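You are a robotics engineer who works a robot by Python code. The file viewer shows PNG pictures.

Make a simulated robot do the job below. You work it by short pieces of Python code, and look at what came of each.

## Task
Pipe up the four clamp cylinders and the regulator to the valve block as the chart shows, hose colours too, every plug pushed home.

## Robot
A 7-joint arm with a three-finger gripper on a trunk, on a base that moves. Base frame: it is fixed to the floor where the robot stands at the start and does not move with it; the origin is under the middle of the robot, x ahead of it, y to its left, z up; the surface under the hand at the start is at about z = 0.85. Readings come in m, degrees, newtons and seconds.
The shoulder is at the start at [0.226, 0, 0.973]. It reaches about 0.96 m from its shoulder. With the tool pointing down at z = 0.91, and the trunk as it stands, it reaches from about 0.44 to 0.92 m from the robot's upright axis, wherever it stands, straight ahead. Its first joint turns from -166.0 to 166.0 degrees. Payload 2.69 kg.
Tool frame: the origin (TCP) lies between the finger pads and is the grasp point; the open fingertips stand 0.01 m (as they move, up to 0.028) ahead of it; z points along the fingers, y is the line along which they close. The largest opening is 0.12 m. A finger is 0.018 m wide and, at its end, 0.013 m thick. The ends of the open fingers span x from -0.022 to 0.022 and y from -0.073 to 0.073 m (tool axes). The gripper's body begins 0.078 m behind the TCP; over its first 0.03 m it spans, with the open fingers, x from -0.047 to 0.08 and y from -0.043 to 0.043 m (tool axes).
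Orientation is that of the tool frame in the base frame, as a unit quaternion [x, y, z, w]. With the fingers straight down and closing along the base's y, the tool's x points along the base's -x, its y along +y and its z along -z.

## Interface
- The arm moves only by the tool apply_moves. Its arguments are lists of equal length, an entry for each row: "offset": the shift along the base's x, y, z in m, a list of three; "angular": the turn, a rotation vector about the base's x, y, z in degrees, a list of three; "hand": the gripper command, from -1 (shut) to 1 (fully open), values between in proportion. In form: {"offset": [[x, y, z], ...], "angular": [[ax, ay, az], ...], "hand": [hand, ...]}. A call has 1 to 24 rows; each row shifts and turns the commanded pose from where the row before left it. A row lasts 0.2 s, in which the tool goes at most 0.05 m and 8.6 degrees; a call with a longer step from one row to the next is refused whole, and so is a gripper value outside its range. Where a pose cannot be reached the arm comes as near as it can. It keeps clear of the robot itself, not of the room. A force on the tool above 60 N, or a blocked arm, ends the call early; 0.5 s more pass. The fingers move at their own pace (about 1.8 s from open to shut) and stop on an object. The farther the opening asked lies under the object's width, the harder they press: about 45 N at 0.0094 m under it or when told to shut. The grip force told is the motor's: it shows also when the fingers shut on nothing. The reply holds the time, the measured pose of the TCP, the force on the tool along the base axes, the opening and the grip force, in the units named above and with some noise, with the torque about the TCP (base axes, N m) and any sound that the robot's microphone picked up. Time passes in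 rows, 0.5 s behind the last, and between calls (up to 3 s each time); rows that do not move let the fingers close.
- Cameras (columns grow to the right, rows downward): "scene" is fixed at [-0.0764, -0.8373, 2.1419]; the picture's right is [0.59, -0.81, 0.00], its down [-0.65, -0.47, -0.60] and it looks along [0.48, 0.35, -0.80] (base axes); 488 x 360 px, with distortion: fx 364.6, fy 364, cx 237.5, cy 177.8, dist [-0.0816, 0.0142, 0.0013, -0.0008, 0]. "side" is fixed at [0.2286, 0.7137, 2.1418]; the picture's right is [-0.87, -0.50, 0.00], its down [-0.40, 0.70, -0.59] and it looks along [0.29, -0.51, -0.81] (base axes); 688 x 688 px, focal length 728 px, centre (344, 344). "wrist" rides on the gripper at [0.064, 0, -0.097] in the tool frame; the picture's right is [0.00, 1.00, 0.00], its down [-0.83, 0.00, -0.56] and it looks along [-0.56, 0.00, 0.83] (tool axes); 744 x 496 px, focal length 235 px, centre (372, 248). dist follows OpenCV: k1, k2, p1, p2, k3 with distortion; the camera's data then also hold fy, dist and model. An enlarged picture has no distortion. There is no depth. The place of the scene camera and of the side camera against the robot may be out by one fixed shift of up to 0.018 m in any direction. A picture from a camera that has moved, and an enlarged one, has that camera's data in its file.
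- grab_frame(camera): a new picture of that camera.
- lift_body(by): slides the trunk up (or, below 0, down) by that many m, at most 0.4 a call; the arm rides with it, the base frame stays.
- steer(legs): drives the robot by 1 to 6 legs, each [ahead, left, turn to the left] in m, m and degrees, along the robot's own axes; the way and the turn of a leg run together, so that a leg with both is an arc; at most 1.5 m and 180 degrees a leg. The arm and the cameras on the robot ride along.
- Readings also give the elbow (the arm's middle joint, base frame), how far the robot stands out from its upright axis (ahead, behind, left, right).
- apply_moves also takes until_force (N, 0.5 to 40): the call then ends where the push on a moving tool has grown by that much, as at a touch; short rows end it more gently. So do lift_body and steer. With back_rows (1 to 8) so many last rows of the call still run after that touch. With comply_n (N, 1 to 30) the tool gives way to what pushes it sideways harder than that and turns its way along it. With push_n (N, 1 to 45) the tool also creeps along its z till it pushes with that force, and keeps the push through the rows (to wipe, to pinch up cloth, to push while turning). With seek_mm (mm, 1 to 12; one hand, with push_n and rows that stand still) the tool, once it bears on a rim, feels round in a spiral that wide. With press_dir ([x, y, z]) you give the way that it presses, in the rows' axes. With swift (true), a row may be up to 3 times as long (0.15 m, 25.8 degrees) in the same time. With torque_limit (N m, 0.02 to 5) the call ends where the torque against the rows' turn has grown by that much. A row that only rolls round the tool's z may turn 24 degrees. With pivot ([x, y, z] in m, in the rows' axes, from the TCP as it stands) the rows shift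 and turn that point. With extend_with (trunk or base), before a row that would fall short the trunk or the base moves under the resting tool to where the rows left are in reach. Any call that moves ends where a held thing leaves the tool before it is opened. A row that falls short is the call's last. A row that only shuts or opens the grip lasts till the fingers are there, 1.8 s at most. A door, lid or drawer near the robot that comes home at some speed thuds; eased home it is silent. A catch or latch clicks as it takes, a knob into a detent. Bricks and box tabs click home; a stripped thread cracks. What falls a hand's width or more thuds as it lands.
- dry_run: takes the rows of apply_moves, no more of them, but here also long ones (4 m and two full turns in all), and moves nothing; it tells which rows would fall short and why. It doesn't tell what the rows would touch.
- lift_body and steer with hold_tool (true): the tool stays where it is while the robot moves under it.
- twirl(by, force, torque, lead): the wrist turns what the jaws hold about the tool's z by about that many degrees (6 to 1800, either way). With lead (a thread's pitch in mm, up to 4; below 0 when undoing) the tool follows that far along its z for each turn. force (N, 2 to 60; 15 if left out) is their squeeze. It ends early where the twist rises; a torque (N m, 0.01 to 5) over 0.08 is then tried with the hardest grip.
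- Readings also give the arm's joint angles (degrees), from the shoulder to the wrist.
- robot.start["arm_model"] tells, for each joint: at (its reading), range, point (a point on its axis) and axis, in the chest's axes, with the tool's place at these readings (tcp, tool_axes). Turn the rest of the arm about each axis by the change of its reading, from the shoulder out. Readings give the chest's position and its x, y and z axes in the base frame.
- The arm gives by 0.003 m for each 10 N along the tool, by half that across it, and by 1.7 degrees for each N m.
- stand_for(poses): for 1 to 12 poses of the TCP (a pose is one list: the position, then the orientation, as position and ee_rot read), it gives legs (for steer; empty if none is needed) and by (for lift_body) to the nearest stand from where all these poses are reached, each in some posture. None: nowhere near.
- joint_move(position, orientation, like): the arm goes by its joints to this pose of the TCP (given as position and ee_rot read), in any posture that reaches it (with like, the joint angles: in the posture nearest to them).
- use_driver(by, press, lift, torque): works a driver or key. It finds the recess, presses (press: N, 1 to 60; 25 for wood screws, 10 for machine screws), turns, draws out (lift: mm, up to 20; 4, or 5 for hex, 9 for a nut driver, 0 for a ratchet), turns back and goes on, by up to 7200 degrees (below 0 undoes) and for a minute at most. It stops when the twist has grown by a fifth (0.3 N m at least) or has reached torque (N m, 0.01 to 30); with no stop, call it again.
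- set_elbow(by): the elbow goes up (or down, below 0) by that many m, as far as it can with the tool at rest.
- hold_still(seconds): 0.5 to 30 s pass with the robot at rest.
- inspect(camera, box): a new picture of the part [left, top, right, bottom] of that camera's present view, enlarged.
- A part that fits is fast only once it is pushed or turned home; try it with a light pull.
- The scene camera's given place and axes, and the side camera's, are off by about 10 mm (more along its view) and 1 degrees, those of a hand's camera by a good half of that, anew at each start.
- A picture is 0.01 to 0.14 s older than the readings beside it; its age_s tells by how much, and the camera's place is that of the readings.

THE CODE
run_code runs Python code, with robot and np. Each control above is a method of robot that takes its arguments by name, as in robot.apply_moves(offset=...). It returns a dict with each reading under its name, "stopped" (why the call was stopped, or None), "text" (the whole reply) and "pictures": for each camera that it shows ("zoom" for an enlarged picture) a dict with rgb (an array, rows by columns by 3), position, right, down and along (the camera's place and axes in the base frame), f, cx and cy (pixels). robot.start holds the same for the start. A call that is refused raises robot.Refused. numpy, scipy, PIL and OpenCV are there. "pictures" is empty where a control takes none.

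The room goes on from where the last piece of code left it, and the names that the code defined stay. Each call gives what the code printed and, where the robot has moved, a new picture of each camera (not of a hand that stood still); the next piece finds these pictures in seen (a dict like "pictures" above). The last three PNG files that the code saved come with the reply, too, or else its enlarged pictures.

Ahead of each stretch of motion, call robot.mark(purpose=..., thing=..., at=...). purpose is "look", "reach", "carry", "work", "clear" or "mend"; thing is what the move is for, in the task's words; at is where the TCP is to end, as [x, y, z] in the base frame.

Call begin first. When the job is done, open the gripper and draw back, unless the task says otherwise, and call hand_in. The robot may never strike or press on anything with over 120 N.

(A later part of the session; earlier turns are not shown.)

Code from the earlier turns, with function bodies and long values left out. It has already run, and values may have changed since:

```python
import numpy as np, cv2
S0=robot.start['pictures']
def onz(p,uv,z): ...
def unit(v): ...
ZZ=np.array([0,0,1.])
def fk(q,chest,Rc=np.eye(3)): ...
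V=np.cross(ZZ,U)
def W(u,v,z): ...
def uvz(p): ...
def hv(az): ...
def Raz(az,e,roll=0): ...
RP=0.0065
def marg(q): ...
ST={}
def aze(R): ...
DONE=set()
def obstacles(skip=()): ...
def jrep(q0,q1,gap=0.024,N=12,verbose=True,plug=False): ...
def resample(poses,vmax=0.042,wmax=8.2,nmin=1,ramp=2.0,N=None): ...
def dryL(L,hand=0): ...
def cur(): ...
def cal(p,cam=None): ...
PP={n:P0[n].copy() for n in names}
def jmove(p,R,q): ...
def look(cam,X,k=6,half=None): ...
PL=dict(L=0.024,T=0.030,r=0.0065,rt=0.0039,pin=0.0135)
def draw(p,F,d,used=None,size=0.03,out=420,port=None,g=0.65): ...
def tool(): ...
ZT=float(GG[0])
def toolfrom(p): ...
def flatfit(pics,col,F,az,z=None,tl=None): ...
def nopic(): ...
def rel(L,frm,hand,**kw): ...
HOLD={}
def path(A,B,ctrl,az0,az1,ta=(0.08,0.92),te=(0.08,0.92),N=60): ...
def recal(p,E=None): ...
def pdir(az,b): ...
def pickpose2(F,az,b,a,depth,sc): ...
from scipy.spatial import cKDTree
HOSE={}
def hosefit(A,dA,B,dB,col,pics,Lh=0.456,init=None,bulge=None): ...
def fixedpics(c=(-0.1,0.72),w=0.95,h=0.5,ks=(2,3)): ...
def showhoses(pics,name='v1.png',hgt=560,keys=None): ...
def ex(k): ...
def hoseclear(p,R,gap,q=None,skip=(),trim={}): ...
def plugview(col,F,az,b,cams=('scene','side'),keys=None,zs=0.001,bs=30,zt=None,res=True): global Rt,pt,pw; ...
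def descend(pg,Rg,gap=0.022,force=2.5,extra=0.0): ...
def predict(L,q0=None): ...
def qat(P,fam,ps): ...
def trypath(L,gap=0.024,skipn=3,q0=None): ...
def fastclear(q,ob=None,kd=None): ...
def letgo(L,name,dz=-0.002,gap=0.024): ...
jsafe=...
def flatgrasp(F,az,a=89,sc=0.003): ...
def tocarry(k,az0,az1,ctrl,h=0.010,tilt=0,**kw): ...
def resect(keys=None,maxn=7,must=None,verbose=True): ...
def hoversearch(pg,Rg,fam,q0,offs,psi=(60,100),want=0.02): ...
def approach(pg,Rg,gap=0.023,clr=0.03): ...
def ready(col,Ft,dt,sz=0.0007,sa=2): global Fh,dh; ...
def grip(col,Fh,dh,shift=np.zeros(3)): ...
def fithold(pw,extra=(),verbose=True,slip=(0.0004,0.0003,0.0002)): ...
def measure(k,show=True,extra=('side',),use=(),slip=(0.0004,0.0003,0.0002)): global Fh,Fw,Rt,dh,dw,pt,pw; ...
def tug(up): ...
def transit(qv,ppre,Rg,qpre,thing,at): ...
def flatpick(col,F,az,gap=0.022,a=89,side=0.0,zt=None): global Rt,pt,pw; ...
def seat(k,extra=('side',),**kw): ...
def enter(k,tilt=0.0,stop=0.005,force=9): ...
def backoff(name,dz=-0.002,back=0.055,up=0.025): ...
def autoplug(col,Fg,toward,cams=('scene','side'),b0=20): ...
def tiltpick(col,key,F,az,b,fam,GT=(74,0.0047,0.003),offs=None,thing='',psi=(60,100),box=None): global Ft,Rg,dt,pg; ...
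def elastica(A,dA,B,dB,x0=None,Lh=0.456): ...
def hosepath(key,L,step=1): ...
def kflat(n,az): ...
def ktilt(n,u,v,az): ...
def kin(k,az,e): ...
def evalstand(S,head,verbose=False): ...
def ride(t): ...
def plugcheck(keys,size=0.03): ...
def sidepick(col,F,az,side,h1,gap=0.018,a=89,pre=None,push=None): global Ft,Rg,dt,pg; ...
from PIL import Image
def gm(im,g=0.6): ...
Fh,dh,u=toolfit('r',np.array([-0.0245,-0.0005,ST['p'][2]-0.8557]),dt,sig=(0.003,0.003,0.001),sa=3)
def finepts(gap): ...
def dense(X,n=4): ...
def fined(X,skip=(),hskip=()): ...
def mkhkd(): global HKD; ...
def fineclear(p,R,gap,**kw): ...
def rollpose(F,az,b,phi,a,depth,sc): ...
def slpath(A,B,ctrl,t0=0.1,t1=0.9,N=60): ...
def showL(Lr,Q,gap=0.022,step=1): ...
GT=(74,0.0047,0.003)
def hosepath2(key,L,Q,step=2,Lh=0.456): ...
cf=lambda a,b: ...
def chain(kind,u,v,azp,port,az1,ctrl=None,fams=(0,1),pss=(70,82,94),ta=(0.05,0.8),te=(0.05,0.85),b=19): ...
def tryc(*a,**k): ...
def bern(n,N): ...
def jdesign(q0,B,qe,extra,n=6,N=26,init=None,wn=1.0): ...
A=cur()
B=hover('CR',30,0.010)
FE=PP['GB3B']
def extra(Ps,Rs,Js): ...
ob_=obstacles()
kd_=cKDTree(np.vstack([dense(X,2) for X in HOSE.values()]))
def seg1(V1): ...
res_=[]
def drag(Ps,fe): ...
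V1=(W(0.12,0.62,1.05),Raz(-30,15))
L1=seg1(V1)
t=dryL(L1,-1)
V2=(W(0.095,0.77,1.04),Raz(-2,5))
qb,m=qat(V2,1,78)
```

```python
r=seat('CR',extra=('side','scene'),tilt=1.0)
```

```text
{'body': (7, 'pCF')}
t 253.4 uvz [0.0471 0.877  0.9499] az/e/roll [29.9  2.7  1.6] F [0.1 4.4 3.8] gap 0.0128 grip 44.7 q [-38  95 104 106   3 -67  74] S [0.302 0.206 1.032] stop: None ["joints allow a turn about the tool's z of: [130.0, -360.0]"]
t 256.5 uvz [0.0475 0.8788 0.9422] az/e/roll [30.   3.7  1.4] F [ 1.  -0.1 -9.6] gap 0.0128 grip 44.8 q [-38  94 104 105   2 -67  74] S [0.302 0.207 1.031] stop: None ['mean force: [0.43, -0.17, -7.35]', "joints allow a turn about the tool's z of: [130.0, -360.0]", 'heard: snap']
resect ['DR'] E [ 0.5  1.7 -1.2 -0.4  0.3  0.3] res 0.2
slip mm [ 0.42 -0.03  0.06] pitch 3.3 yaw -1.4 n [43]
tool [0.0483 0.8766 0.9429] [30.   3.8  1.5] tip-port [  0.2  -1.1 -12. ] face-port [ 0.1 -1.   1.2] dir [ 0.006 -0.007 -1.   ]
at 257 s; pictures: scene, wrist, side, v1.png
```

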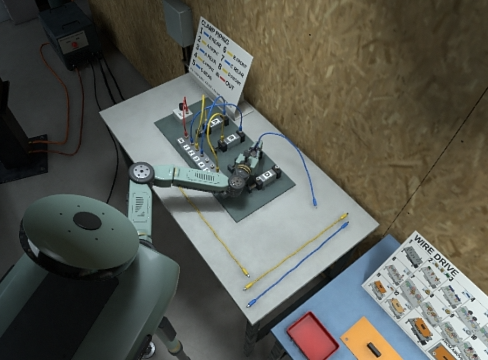

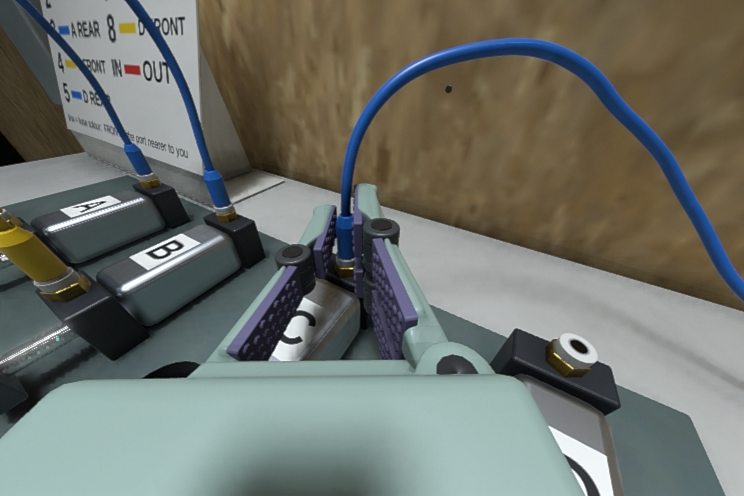

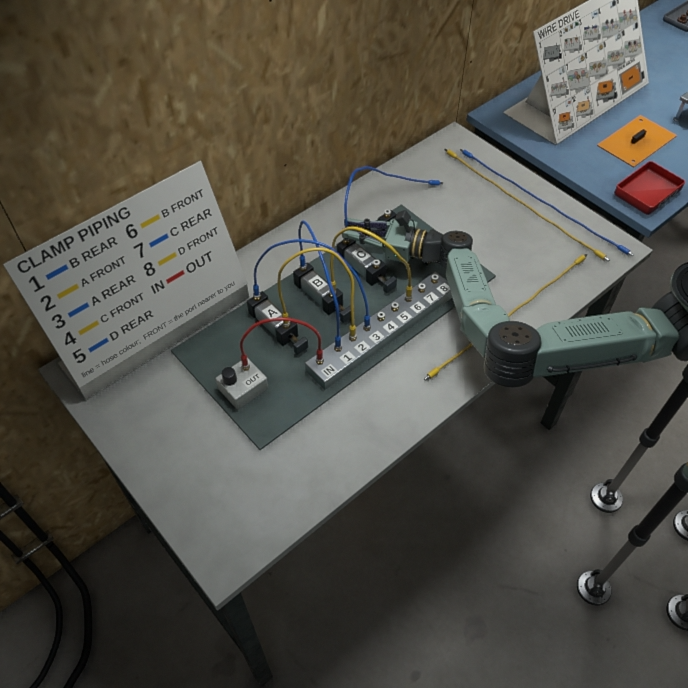

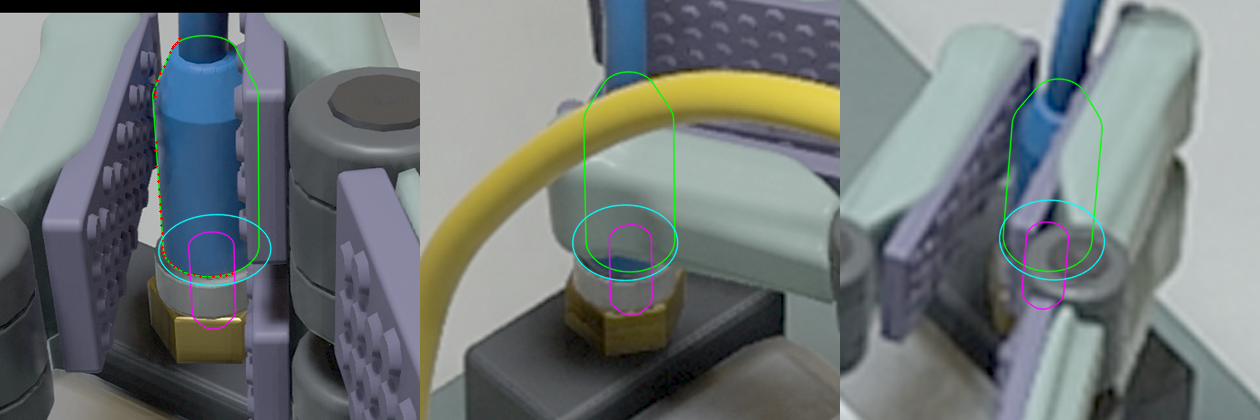

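```python
DONE.add('CR')
ps=cal(S0['side'],'side'); Fg=onz(ps,(438,183),0.862); print(uvz(Fg))
B3e=autoplug('b',Fg,Fg+W(-0.1,0.02,0)); F,az,bb=B3e; d=pdir(az,bb)
pics=fixedpics((0.22,0.92),0.5,0.25)+[cal(ST['w'])]
HOSE['CR']=hosefit(*ex('CR'),F-d*PL['T'],-d,'b',pics); print(uvz(HOSE['CR'][::5]).round(3).tolist()); mkhkd()
Fy=PP['GY3L']-hv(-90)*0.0145; Fy[2]=ZT+RP
pp_=[look(c,Fy) for c in ('side','scene')]; F,az,us=flatfit(pp_,'y',Fy,-90); print(uvz(F),az,[len(u) for u in us])
pg,Rg,(Ft,dt)=flatgrasp(F,az)
A=cur(); hz=unit(A[1][:,2]*[1,1,0]); az0,e0,_=aze(A[1])
for back,up,da,de in ((0.12,0.06,0,6),(0.20,0.08,-15,12),(0.25,0.09,-20,20)):
    Rp=(A[0]-hz*back+ZZ*up,Raz(az0+da,e0+de)); L1=resample(path(A,Rp,[A[0]-hz*back*0.35+ZZ*0.015],az0,az0+da,ta=(0.35,1.0),te=(0.25,1.0)),vmax=0.038); Q,wc,m=trypath(L1,0.021,skipn=2); q1=Q[-1]; print(back,wc,m,q1.round())
    o=hoversearch(pg,Rg,0,q1,[W(du,dv,h) for h in (0.05,0.09) for dv in (0,-0.04) for du in (0,0.04)],psi=(70,90),want=0.03)
```

```text
[0.37883146 0.92664119 0.862     ]
scene [0.384 0.931 0.856] 65 360
side [0.385 0.93  0.856] 63 362
plug [0.3856 0.9302 0.856 ] az 64.3 tilt 18.8 low mm -0.0 n [95, 89] cost 8.1
[[0.038, 0.896, 0.946], [0.043, 0.905, 0.994], [0.074, 0.93, 1.023], [0.117, 0.958, 1.023], [0.157, 0.978, 1.001], [0.197, 0.989, 0.972], [0.235, 0.989, 0.938], [0.276, 0.981, 0.907], [0.318, 0.964, 0.884], [0.36, 0.942, 0.866]]
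[-0.0609429   0.52114639  0.85591429] -90.0704518932302 [81, 0]
0.12 (36, 'box', 'p8', 2) 18 [-46. 103.  95. 129. -16. -80.  80.]
hover clear 0.031 dev 0.128 offset [ 0.   -0.04  0.05] [-80. 107.  81. 114.  71.  91.  85.]
0.2 (27, 'box', 'p8', 2) 5 [-62. 110.  85. 142. -27. -61.  83.]
hover clear 0.034 dev 0.116 offset [0.   0.   0.05] [-74. 107.  82. 109.  72.  92.  84.]
0.25 (22, 'box', 'p8', 2) 1 [-71. 115.  75. 146. -46. -53.  91.]
hover clear 0.048 dev 0.126 offset [0.   0.   0.05] [-74. 107.  82. 109.  72.  92.  84.]
at 257 s; pictures: v2.png
```

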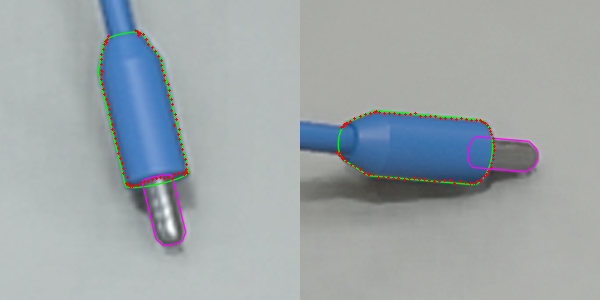

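```python
back,up,da,de=0.15,0.07,-6,8
Rp=(A[0]-hz*back+ZZ*up,Raz(az0+da,e0+de)); L1=resample(path(A,Rp,[A[0]-hz*back*0.35+ZZ*0.018],az0,az0+da,ta=(0.35,1.0),te=(0.25,1.0)),vmax=0.038); Q=predict(L1); showL(L1,Q,0.021); q1=Q[-1]; print(dryL(L1))
o=hoversearch(pg,Rg,0,q1,[W(du,dv,h) for h in (0.05,) for dv in (0,-0.015,-0.03) for du in (0,)],psi=(70,90),want=0.032)
jrep(q1,o[5]); nopic()
```

```text
[0.051 0.872 0.945] [30.  4.  1.] [-38  95 104 107   2 -68  74] fing (0, 'pCR') elb 101 (6, 'fing', 'CR')
[0.063 0.852 0.954] [30.  4.  1.] [-40  96 103 112   0 -71  75] fing (13, 'pCR') elb 109 (22, 'fing', 'CR')
[0.078 0.826 0.968] [29.  6.  1.] [-43  98 101 118  -4 -73  77] box (32, 'p8') elb 128 (52, 'fing', 'CR')
[0.093 0.8   0.982] [27.  8.  0.] [-46 101  98 124  -9 -72  78] box (47, 'p8') elb 149 (63, 'body', '6')
[0.108 0.774 0.997] [25. 10.  0.] [-49 104  95 130 -15 -72  80] fing (63, 'pDF') elb 170 (72, 'body', '6')
[0.119 0.755 1.008] [24. 11.  0.] [-52 106  92 133 -18 -73  80] fing (71, 'pDF') elb 186 (83, 'fing', '6')
[0.122 0.749 1.012] [24. 12. -0.] [-52 106  91 135 -19 -73  81] fing (74, 'pDF') elb 191 (84, 'fing', '6')
every row is in reach
hover clear 0.035 dev 0.123 offset [ 0.   -0.03  0.05] [-79. 107.  81. 113.  72.  91.  85.]
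[0.122 0.749 1.012] z [-0.4   0.89 -0.2 ] x [-0.08  0.19  0.98] 0.0 fing (73, 'pDF')
[0.145 0.771 1.043] z [-0.22  0.97 -0.1 ] x [-0.01  0.1   0.99] 0.044 body (101, 'p6')
[0.169 0.781 1.069] z [-0.03  1.   -0.02] x [0.08 0.03 1.  ] 0.08 body (122, 'p6')
[0.193 0.779 1.086] z [0.15 0.99 0.01] x [ 0.18 -0.04  0.98] 0.106 box (132, 'p6')
[0.212 0.769 1.089] z [ 0.33  0.95 -0.01] x [ 0.3  -0.1   0.95] 0.12 box (133, 'p6')
[0.224 0.753 1.08 ] z [ 0.46  0.88 -0.08] x [ 0.43 -0.14  0.89] 0.122 box (130, 'p6')
[0.224 0.731 1.058] z [ 0.56  0.8  -0.21] x [ 0.56 -0.17  0.81] 0.113 box (123, 'p6')
[0.211 0.706 1.027] z [ 0.59  0.71 -0.38] x [ 0.68 -0.18  0.71] 0.1 fing (101, 'blk16')
[0.182 0.676 0.993] z [ 0.56  0.61 -0.56] x [ 0.79 -0.17  0.59] 0.09 fing (78, 'blk0')
[0.139 0.64  0.962] z [ 0.46  0.49 -0.74] x [ 0.88 -0.15  0.45] 0.075 fing (29, 'blk0')
[0.085 0.598 0.938] z [ 0.32  0.36 -0.88] x [ 0.95 -0.11  0.3 ] 0.056 fing (30, 'blk0')
[0.024 0.548 0.925] z [ 0.15  0.19 -0.97] x [ 0.99 -0.06  0.14] 0.032 fing (41, 'table')
[-0.035  0.491  0.928] z [-0.02 -0.   -1.  ] x [ 1.   -0.   -0.02] 0.0 fing (50, 'table')
dev 0.122 worst (29, 'fing', 'blk0') zmin 0.925
at 257 s; pictures: scene, wrist, side, n.png
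```

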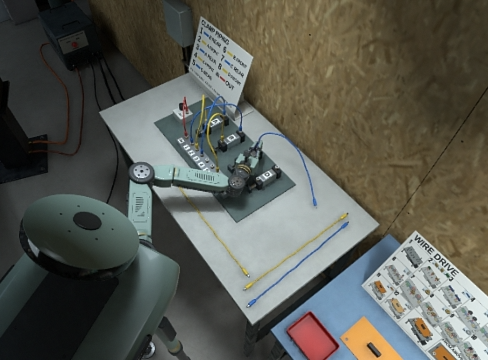

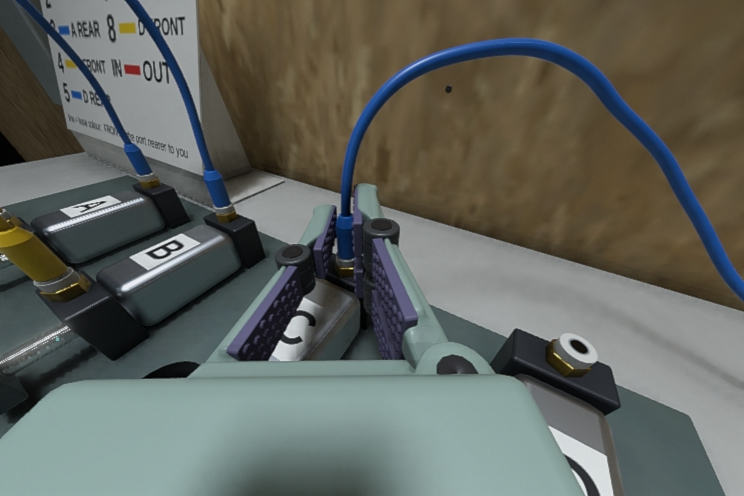

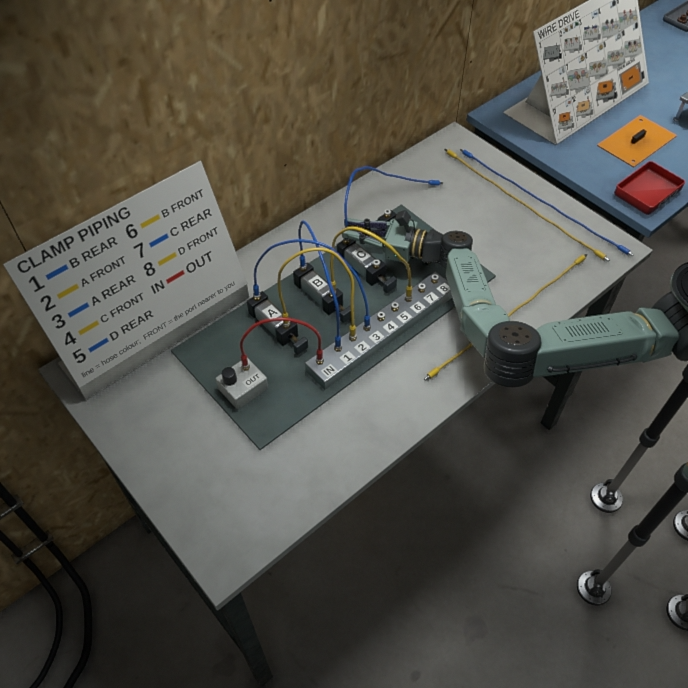

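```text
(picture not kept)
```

```python
r=letgo(L1,'blue hose plug in C REAR',dz=-0.0025,gap=0.021)
o=hoversearch(pg,Rg,0,ST['q'],[W(0,dv,h) for h in (0.06,0.075,0.09) for dv in (0,-0.008)],psi=(70,86),want=0.034)
c=jsafe(o[5],N=40); print(c)
if c>0.025 and o[2]<0.19:
    robot.mark(purpose='reach',thing='yellow hose plug for port 4',at=pg.tolist())
    jmove(o[4],Rg,o[5])
    resect(maxn=5); pw=recal(look('wrist',F+hv(az)*0.008)); pt,Rt=toolfrom(pw)
    F,az,us=flatfit([pw],'y',F,az,tl=(pt,Rt,ST['gap'])); print('plug',uvz(F).round(4),round(az,1),len(us[0]))
    Image.fromarray(draw(pw,F,-hv(az),us[0])).save('v1.png')
```

```text
t 259.0 uvz [0.122  0.7474 1.0141] az/e/roll [23.9 11.2  0.1] F [ 0.   0.3 -0.2] gap 0.0208 grip 0.1 q [-53 106  91 135 -19 -73  80] S [0.302 0.208 1.03 ] stop: None ["joints allow a turn about the tool's z of: [110.0, -350.0]"]
hover clear 0.039 dev 0.132 offset [0.    0.    0.075] [-74. 109.  80. 107.  70.  94.  84.]
0.038122655784706305
t 263.2 uvz [-0.0358  0.5203  0.9523] az/e/roll [-89.8  91.   -0. ] F [ 0.3  0.1 -1. ] gap 0.0208 grip 0.1 q [-74 109  80 107  70  94  84] S [0.301 0.207 1.031] stop: None []
  miss mm [-0.3 -0.8 -0.8] deg [ 0.01 -0.01  0.23]
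resect ['5', '4'] E [-0.3 -0.7 -0.4  0.2 -0.2  0.2] res 0.1
plug [-0.0607  0.521   0.8559] -90.1 95
at 263 s; pictures: scene, wrist, side, v1.png
```

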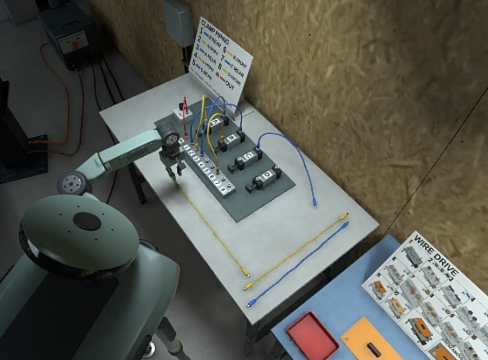

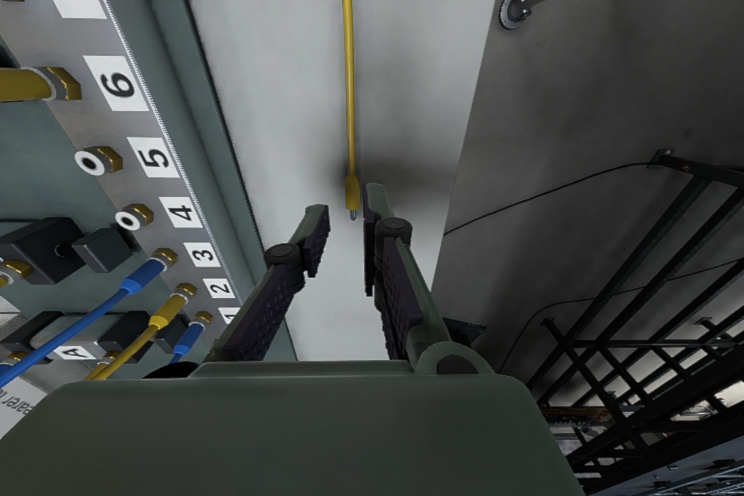

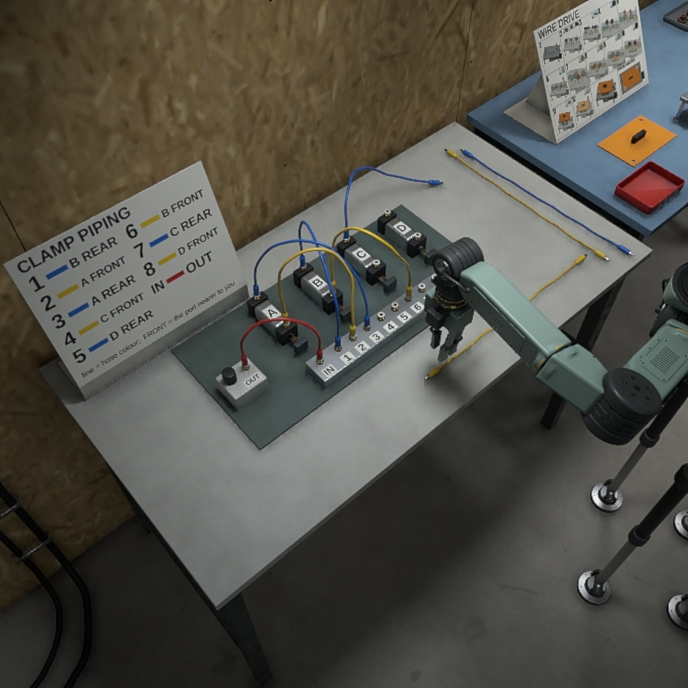

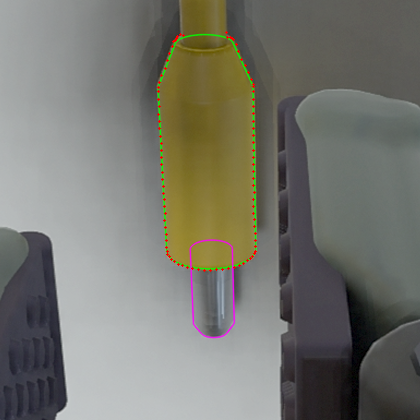

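```python
pg,Rg,(Ft,dt)=flatgrasp(F,az,89)
r=descend(pg,Rg,0.021,extra=0.0024)
ready('y',Ft+[0,0,0.0002],dt,sz=0.00015,sa=0.6)
```

```text
t 267.4 uvz [-0.0365  0.5219  0.8787] az/e/roll [-90.3  91.1   0.1] F [ 0.5  0.1 -0.1] gap 0.0208 grip 0.1 q [-73 104  87 111  77  88  83] S [0.301 0.207 1.031] stop: stopped in row 19: the force on the tool changed by as much as was asked; the commanded pose now lies on the row's line, as far along as the tool got ["joints allow a turn about the tool's z of: [90.0, -160.0]", "stopped in row 19: the force on the tool changed by as much as was asked; the commanded pose now lies on the row's line, as far along as the tool got"]
in tool mm [-24.7   0.8  22.8] pitch 0.9 yaw 0.2 n 78 cost 5.7
wanted [-25.    0.   22.8]
at 267 s; pictures: scene, wrist, side, v1.png
```

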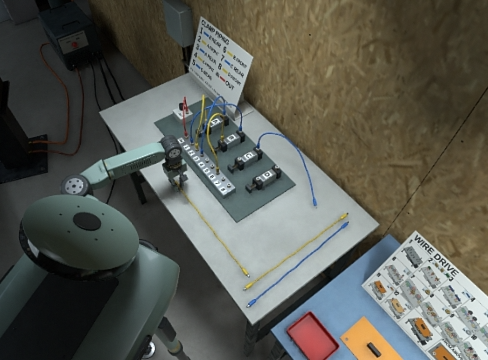

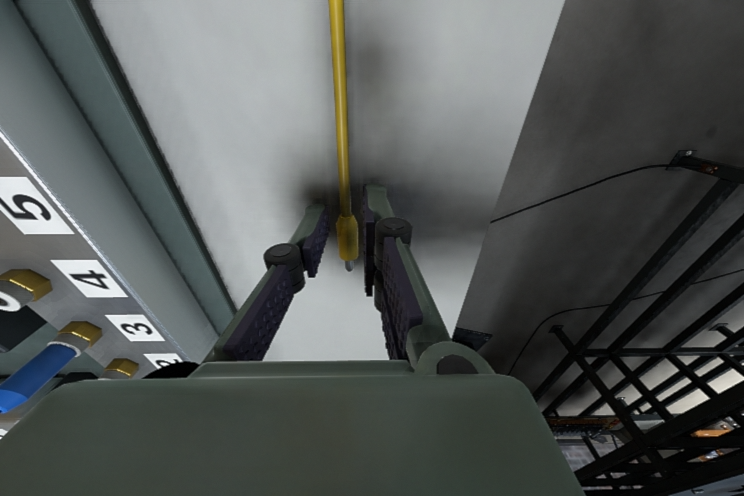

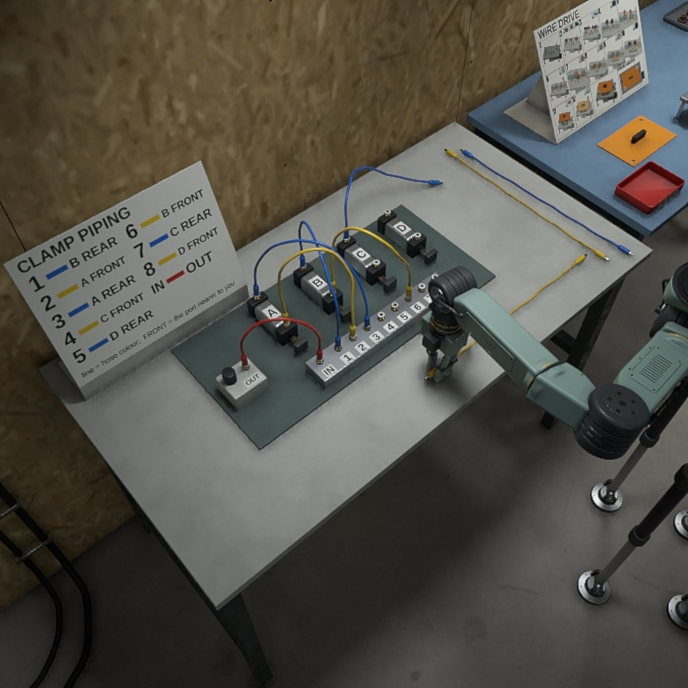

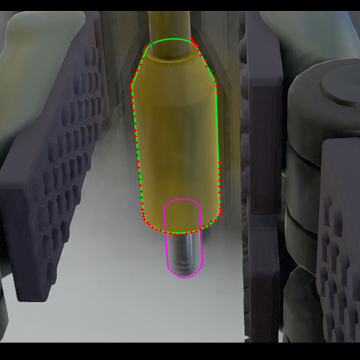

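```python
HOLD.pop('x',None); r=grip('y',Fh,dh,shift=np.array([0.0,0.0006,0.0]))
cf=lambda a,b:[a+ZZ*0.08,W(-0.055,0.56,0.99),b-V*0.04+ZZ*0.035]
for az1 in (-10,-15):
    A,B,L,wc=tocarry('4',-90,az1,cf,ta=(0.05,0.8),te=(0.08,0.85))
    print(fineclear(B[0]-ZZ*0.024,B[1],0.021,skip=('4',)),hoseclear(B[0],B[1],0.013))
```

```text
t 268.6 uvz [-0.0367  0.52    0.878 ] az/e/roll [-90.3  91.1   0.1] F [-0.4 -0.9 -0.4] gap 0.0127 grip 44.8 q [-74 104  87 111  77  88  83] S [0.301 0.207 1.031] stop: None ['mean force: [-0.48, 0.25, 0.06]', "joints allow a turn about the tool's z of: [90.0, -160.0]"]
in tool mm [-24.9   0.2  22.8] pitch 0.9 yaw -0.3 n 52 cost 5.0
rows 19 end q [-87.  63.  83. 112.  61.  26.  49.] worst (20, 'fing', 'p3', 16) margin 13 elbow [-0.002  0.089  0.872]
pin clear mm 17
{'fp': (np.float64(10.0), 'p5'), 'fh': (np.float64(29.8), 'p5'), 'th': (np.float64(10.4), 'p3'), 'fprox': (np.float64(15.0), 'blk0'), 'tprox': (np.float64(15.8), 'p3')} (18, 'fing', '3')
rows 18 end q [-85.  62.  80. 108.  54.  34.  56.] worst (21, 'fing', 'p3', 15) margin 15 elbow [-0.003  0.103  0.865]
pin clear mm 17
{'fp': (np.float64(9.9), 'p5'), 'fh': (np.float64(29.8), 'p5'), 'th': (np.float64(9.6), 'p3'), 'fprox': (np.float64(15.0), 'blk0'), 'tprox': (np.float64(12.3), 'p3')} (17, 'fing', '3')
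at 269 s; pictures: scene, wrist, side, v1.png
```

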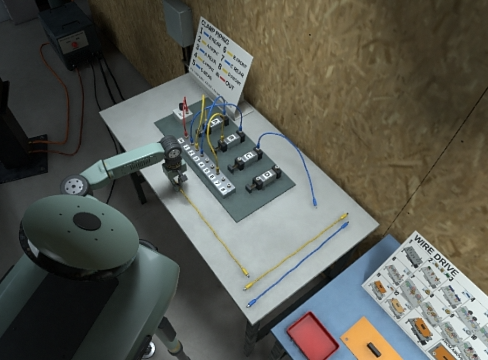

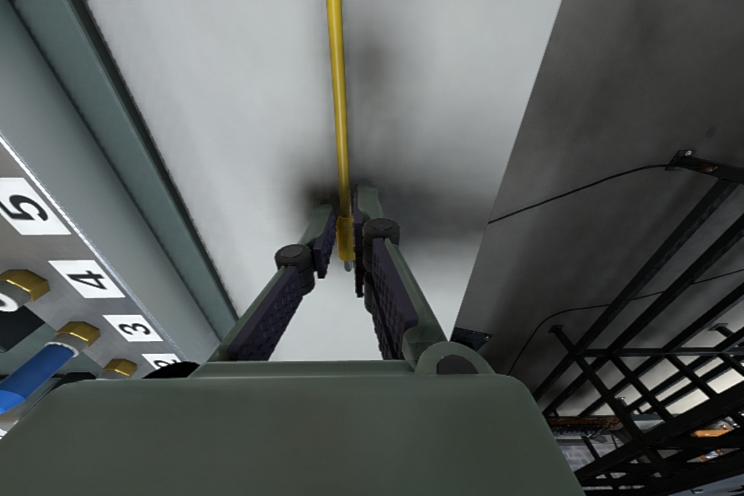

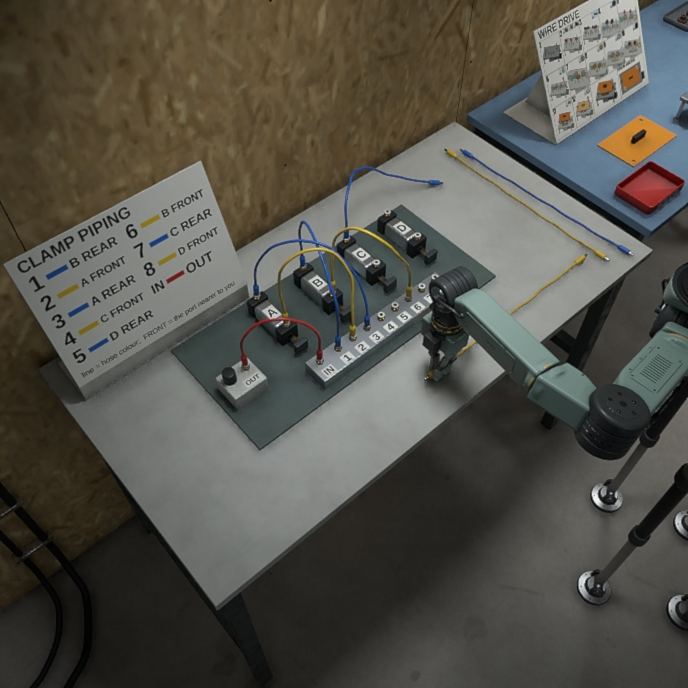

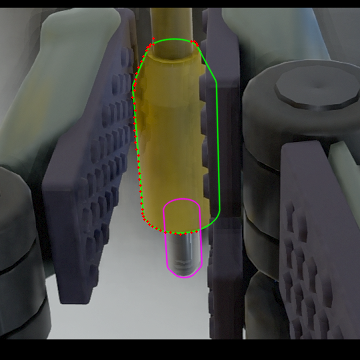

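```python
t=dryL(L,-1); print(t)
if t.startswith('every'):
    robot.mark(purpose='carry',thing='yellow hose plug to port 4',at=B[0].tolist())
    r=rel(L,A,-1); print(uvz(r['elbow']))
    measure('4',extra=('side','scene'))
```

```text
every row is in reach
t 272.6 uvz [-0.0547  0.662   0.9515] az/e/roll [-14.8   0.6   0.2] F [-0.3  0.4  0.3] gap 0.0127 grip 45.0 q [-85  61  80 108  55  34  56] S [0.302 0.208 1.033] stop: None ["joints allow a turn about the tool's z of: [120.0, -320.0]"]
[0.00238272 0.10270308 0.8622    ]
resect ['4', '7', '8', 'CF', 'DF', 'DR'] E [ 0.9  0.  -0.1 -2.5  1.4 -0.3] res 0.9
slip mm [0.1  0.11 0.02] pitch 1.0 yaw -1.1 n [48]
tool [-0.0548  0.6598  0.952 ] [-14.9   0.9   0.4] tip-port [ 1.1 -0.9 10.3] face-port [ 1.3 -1.  23.5] dir [-0.011  0.005 -1.   ]
at 273 s; pictures: scene, wrist, side, v1.png
```

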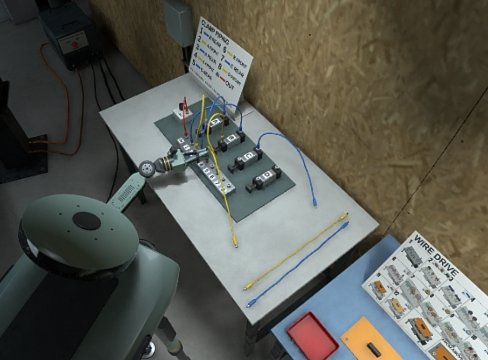

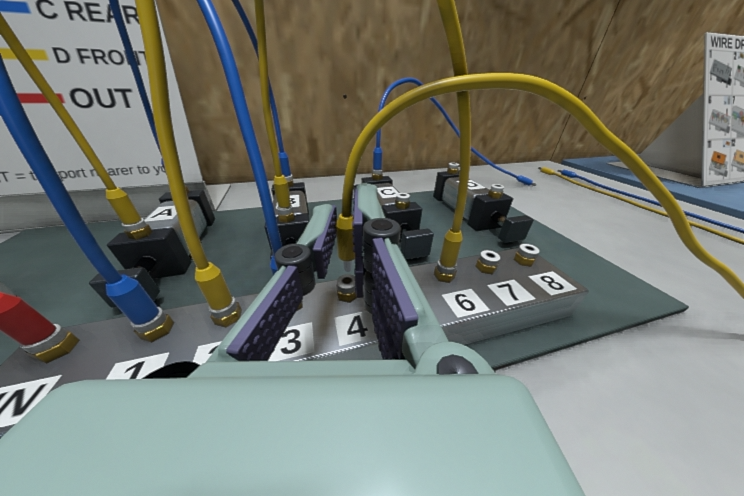

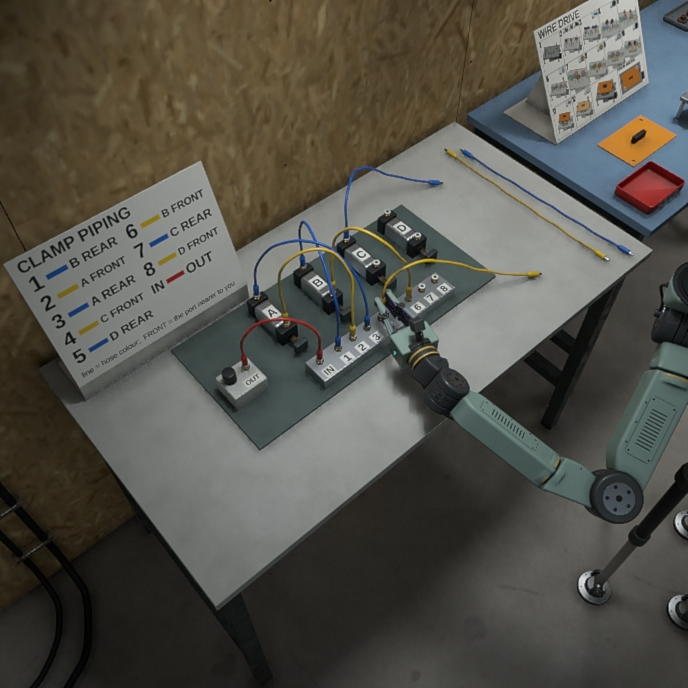

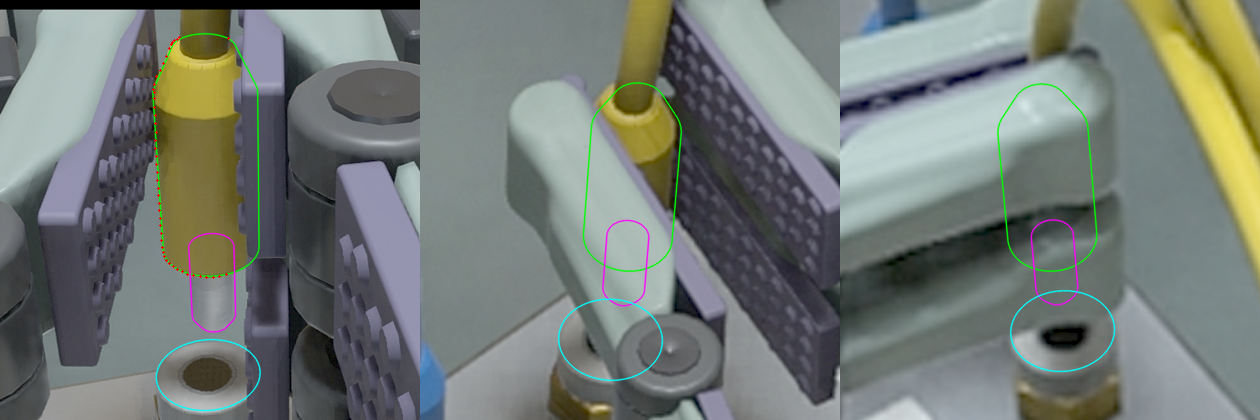

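```python
r=seat('4',extra=('side','scene'))
```

```text
{'fing': (11, 'p3')}
t 275.1 uvz [-0.057   0.6608  0.9366] az/e/roll [-14.9   0.7   1.2] F [1.1 0.2 4.6] gap 0.0127 grip 44.4 q [-85  59  80 107  55  35  58] S [0.302 0.207 1.033] stop: None ["joints allow a turn about the tool's z of: [120.0, -320.0]"]
t 278.3 uvz [-0.0579  0.6606  0.9299] az/e/roll [-15.    1.4   1.4] F [ 2.  -2.7 -5.2] gap 0.0127 grip 45.0 q [-85  59  81 106  56  35  57] S [0.302 0.208 1.033] stop: None ['mean force: [-2.53, -1.35, -5.32]', "joints allow a turn about the tool's z of: [120.0, -320.0]", 'heard: snap']
resect ['7', '8', 'CF', 'DF'] E [ 0.5  0.5  0.7 -0.2  0.5  0.6] res 0.2
slip mm [-0.03  0.08  0.01] pitch 2.0 yaw -1.0 n [51]
tool [-0.0565  0.6599  0.9296] [-15.1   1.4   1.4] tip-port [  0.2  -0.8 -12.4] face-port [ 0.1 -0.9  0.8] dir [ 0.01   0.009 -1.   ]
at 278 s; pictures: scene, wrist, side, v1.png
```

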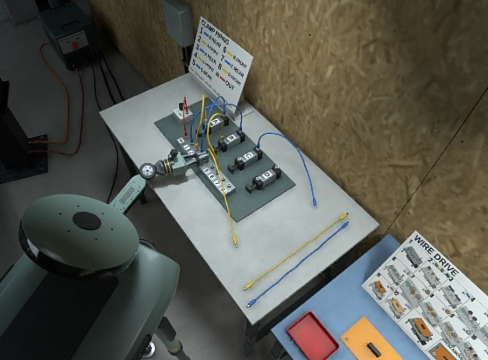

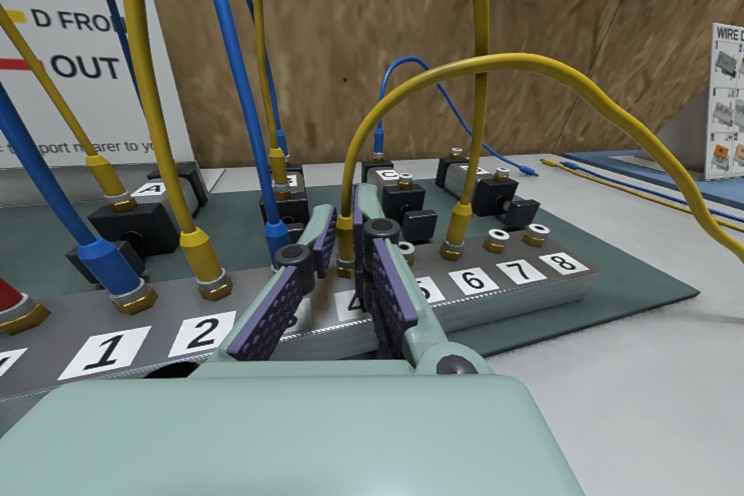

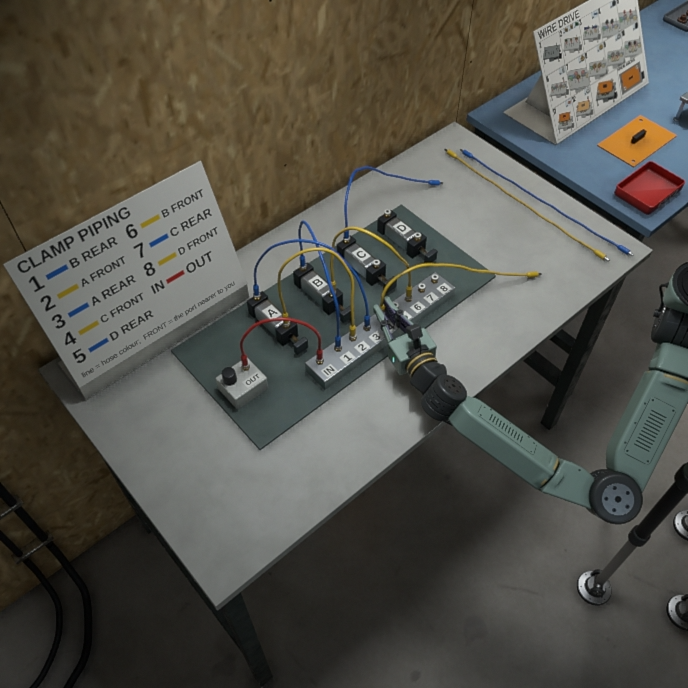

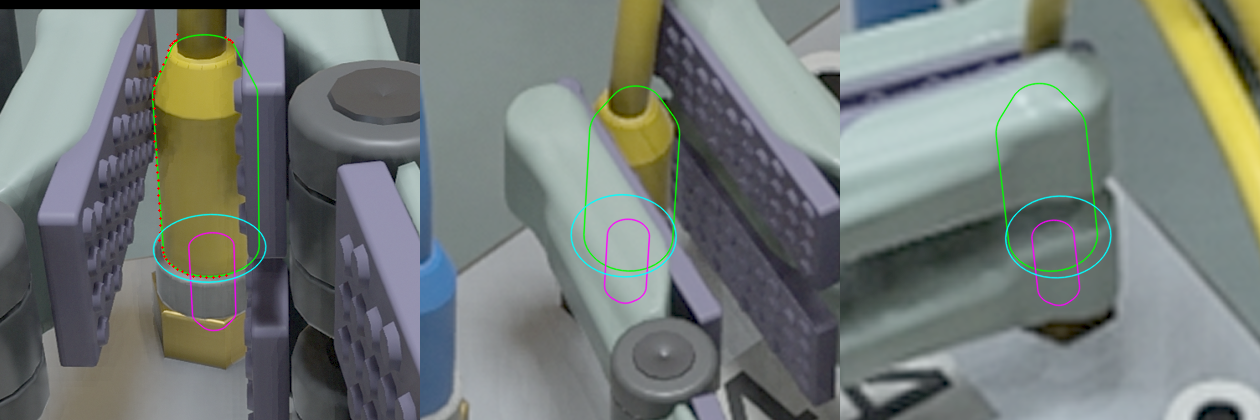

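```python
DONE.add('4')
ps=cal(S0['side'],'side'); Fg=onz(ps,(535,274),0.862); print(uvz(Fg))
F,az,bb=autoplug('y',Fg,Fg+W(-0.1,0.04,0)); Y3=(F.copy(),az,bb)
d=pdir(az,bb)
pics=fixedpics((0.14,0.62),0.5,0.3)+[cal(ST['w'])]
HOSE['4']=hosefit(*ex('4'),F-d*PL['T'],-d,'y',pics); print(uvz(HOSE['4'][::5]).round(3).tolist()); mkhkd()
showhoses(pics,keys=['4','6'],hgt=420)
pg,Rg=pickpose2(F,az,bb,*GT)
A=cur(); hz=unit(A[1][:,2]*[1,1,0]); az0,e0,_=aze(A[1])
Rp=(A[0]-hz*0.11+ZZ*0.035,Raz(az0,e0+12)); L1=resample(path(A,Rp,[A[0]-hz*0.06],az0,az0,te=(0.3,1.0)),vmax=0.034); Q,wc,m=trypath(L1,0.021,skipn=2); q1=Q[-1]; print(wc,m,q1.round())
o=hoversearch(pg,Rg,0,q1,[W(du,dv,h) for h in (0.05,0.07) for dv in (0,-0.02,-0.04) for du in (0,0.02)],psi=(86,97),want=0.025)
jrep(q1,o[5],gap=0.022)
```

```text
[0.32374487 0.55768642 0.862     ]
scene [0.331 0.558 0.856] 69 355
side [0.331 0.557 0.856] 67 345
plug [0.3317 0.5577 0.8556] az 69.6 tilt 18.3 low mm -0.3 n [95, 84] cost 8.2
[[-0.05, 0.682, 0.933], [-0.039, 0.683, 0.98], [0.001, 0.675, 1.006], [0.051, 0.661, 1.005], [0.095, 0.648, 0.985], [0.137, 0.634, 0.959], [0.177, 0.62, 0.931], [0.219, 0.605, 0.905], [0.262, 0.587, 0.882], [0.305, 0.567, 0.865]]
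(28, 'fing', 'blk0', 2) 7 [-98.  71.  78. 111.  53.  47.  50.]
hover clear 0.007 dev 0.063 offset [ 0.   -0.04  0.07] [ -33.   95.   64.  133.   69.  107. -143.]
[-0.086  0.554  0.965] z [ 0.25  0.94 -0.23] x [0.06 0.22 0.97] 0.0 fing (81, 'blk0')
[-0.031  0.579  0.965] z [ 0.39  0.87 -0.32] x [-0.08  0.38  0.92] 0.028 fing (61, 'p4')
[0.023 0.594 0.962] z [ 0.5   0.77 -0.41] x [-0.18  0.55  0.82] 0.048 fing (47, 'p6')
[0.074 0.602 0.959] z [ 0.57  0.65 -0.5 ] x [-0.24  0.71  0.66] 0.059 fing (41, 'blk0')
[0.12  0.603 0.955] z [ 0.61  0.53 -0.59] x [-0.27  0.84  0.47] 0.063 fing (38, 'blk0')
[0.161 0.598 0.95 ] z [ 0.62  0.4  -0.67] x [-0.3   0.92  0.26] 0.062 fing (42, 'blk0')
[0.197 0.59  0.945] z [ 0.59  0.28 -0.76] x [-0.35  0.93  0.07] 0.056 fing (57, 'plate')
[0.227 0.579 0.942] z [ 0.53  0.17 -0.83] x [-0.42  0.9  -0.08] 0.048 fing (55, 'table')
[0.251 0.567 0.94 ] z [ 0.45  0.09 -0.89] x [-0.52  0.83 -0.18] 0.039 fing (54, 'table')
[0.271 0.555 0.939] z [ 0.34  0.02 -0.94] x [-0.64  0.74 -0.21] 0.029 fing (55, 'table')
[0.287 0.544 0.94 ] z [ 0.22 -0.01 -0.98] x [-0.76  0.62 -0.18] 0.019 fing (59, 'table')
[0.299 0.534 0.944] z [ 0.09 -0.01 -1.  ] x [-0.86  0.49 -0.08] 0.01 fing (65, 'table')
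[0.309 0.526 0.951] z [-0.04  0.01 -1.  ] x [-0.94  0.35  0.04] 0.0 fing (72, 'table')
dev 0.063 worst (38, 'fing', 'blk0') zmin 0.939
at 278 s; pictures: v2.png, v1.png
```

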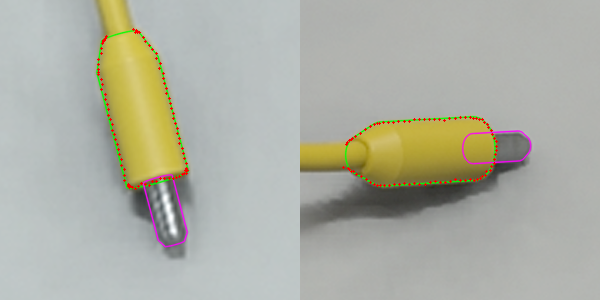

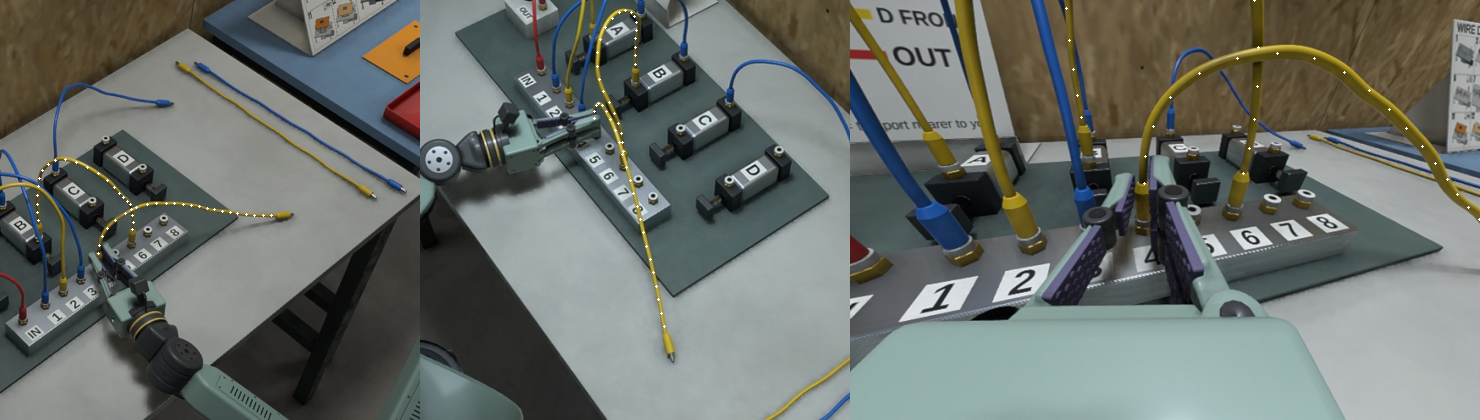

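```python
for tgt,azr,er in (((0.0,0.53,1.02),-12,40),((0.05,0.52,1.0),-5,55),((0.08,0.51,0.98),0,65)):
    Rp=(W(*tgt),Raz(azr,er)); L1=resample(path(A,Rp,[A[0]-hz*0.08+ZZ*0.005,A[0]-hz*0.14+ZZ*0.05],az0,azr,ta=(0.4,1.0),te=(0.15,1.0)),vmax=0.038); Q,wc,m=trypath(L1,0.021,skipn=2); q1=Q[-1]; print(len(L1),wc,m,q1.round())
    o=hoversearch(pg,Rg,0,q1,[W(du,dv,h) for h in (0.06,0.08) for dv in (0,-0.02) for du in (0,)],psi=(86,93),want=0.025)
```

```text
9 (38, 'fing', 'blk0', 2) 3 [-102.  102.   73.  125.   55.   49.   21.]
hover clear 0.031 dev 0.033 offset [ 0.   -0.02  0.06] [ -35.  101.   70.  131.   70.   99. -139.]
11 (36, 'fing', 'blk0', 2) 3 [-102.  118.   71.  132.   56.   49.    2.]
hover clear 0.03 dev 0.02 offset [0.   0.   0.06] [ -33.  101.   71.  127.   71.  100. -137.]
12 (35, 'fing', 'blk0', 2) -2 [-99. 126.  71. 135.  55.  52.  -9.]
hover clear 0.034 dev 0.016 offset [0.   0.   0.06] [ -33.  101.   71.  127.   71.  100. -137.]
at 278 s; pictures: none, as the robot has not moved
```

```python
Rp=(W(0.01,0.54,1.015),Raz(-14,40)); L1=resample(path(A,Rp,[A[0]-hz*0.075+ZZ*0.005,A[0]-hz*0.125+ZZ*0.05],az0,-14,ta=(0.4,1.0),te=(0.15,1.0)),vmax=0.038); Q,wc,m=trypath(L1,0.021,skipn=2); print(len(L1),wc,m,Q[-1].round()); t=dryL(L1); print(t)
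o=hoversearch(pg,Rg,0,Q[-1],[W(du,dv,h) for h in (0.06,0.08) for dv in (0,-0.02) for du in (0,)],psi=(86,93),want=0.025)
if t.startswith('every') and o[1]>0.02:
    r=letgo(L1,'yellow hose plug in port 4',dz=-0.002,gap=0.022)
    o=hoversearch(pg,Rg,0,ST['q'],[W(du,dv,h) for h in (0.06,0.08) for dv in (0,-0.02) for du in (0,)],psi=(86,93),want=0.025)
    if o[1]>=0.02 and o[2]<0.19:
        robot.mark(purpose='reach',thing='free yellow hose plug for C FRONT',at=pg.tolist())
        jmove(o[4],Rg,o[5]); F2,az2,b2=plugview('y',F,az,bb,cams=('scene',),bs=5,res=False)
```

```text
9 (37, 'fing', 'blk0', 2) 5 [-100.  102.   74.  125.   55.   49.   21.]
every row is in reach
hover clear 0.031 dev 0.031 offset [ 0.   -0.02  0.06] [ -35.  101.   70.  131.   70.   99. -139.]
t 281.2 uvz [0.0112 0.5399 1.0148] az/e/roll [-14.1  39.5  -0.5] F [-0.3 -0.5  0.3] gap 0.0224 grip 0.0 q [-100  102   74  125   54   48   22] S [0.302 0.206 1.029] stop: None ["joints allow a turn about the tool's z of: [160.0, -40.0]"]
hover clear 0.025 dev 0.029 offset [0.   0.   0.06] [ -33.  101.   71.  127.   71.  100. -136.]
t 284.7 uvz [0.3094 0.5647 0.9412] az/e/roll [69.3 87.7 -0.2] F [ 0.8 -0.5  0.5] gap 0.0224 grip 0.0 q [ -34  103   72  127   70   98 -136] S [0.302 0.208 1.03 ] stop: None []
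  miss mm [ 0.1 -1.3  0.5] deg [-0.19  0.04 -0.28]
plug [0.3299 0.5566 0.8537] az 68.0 tilt 16.9 low mm -2.0 n [85, 24] cost 8.2
at 285 s; pictures: scene, wrist, side, v1.png
```

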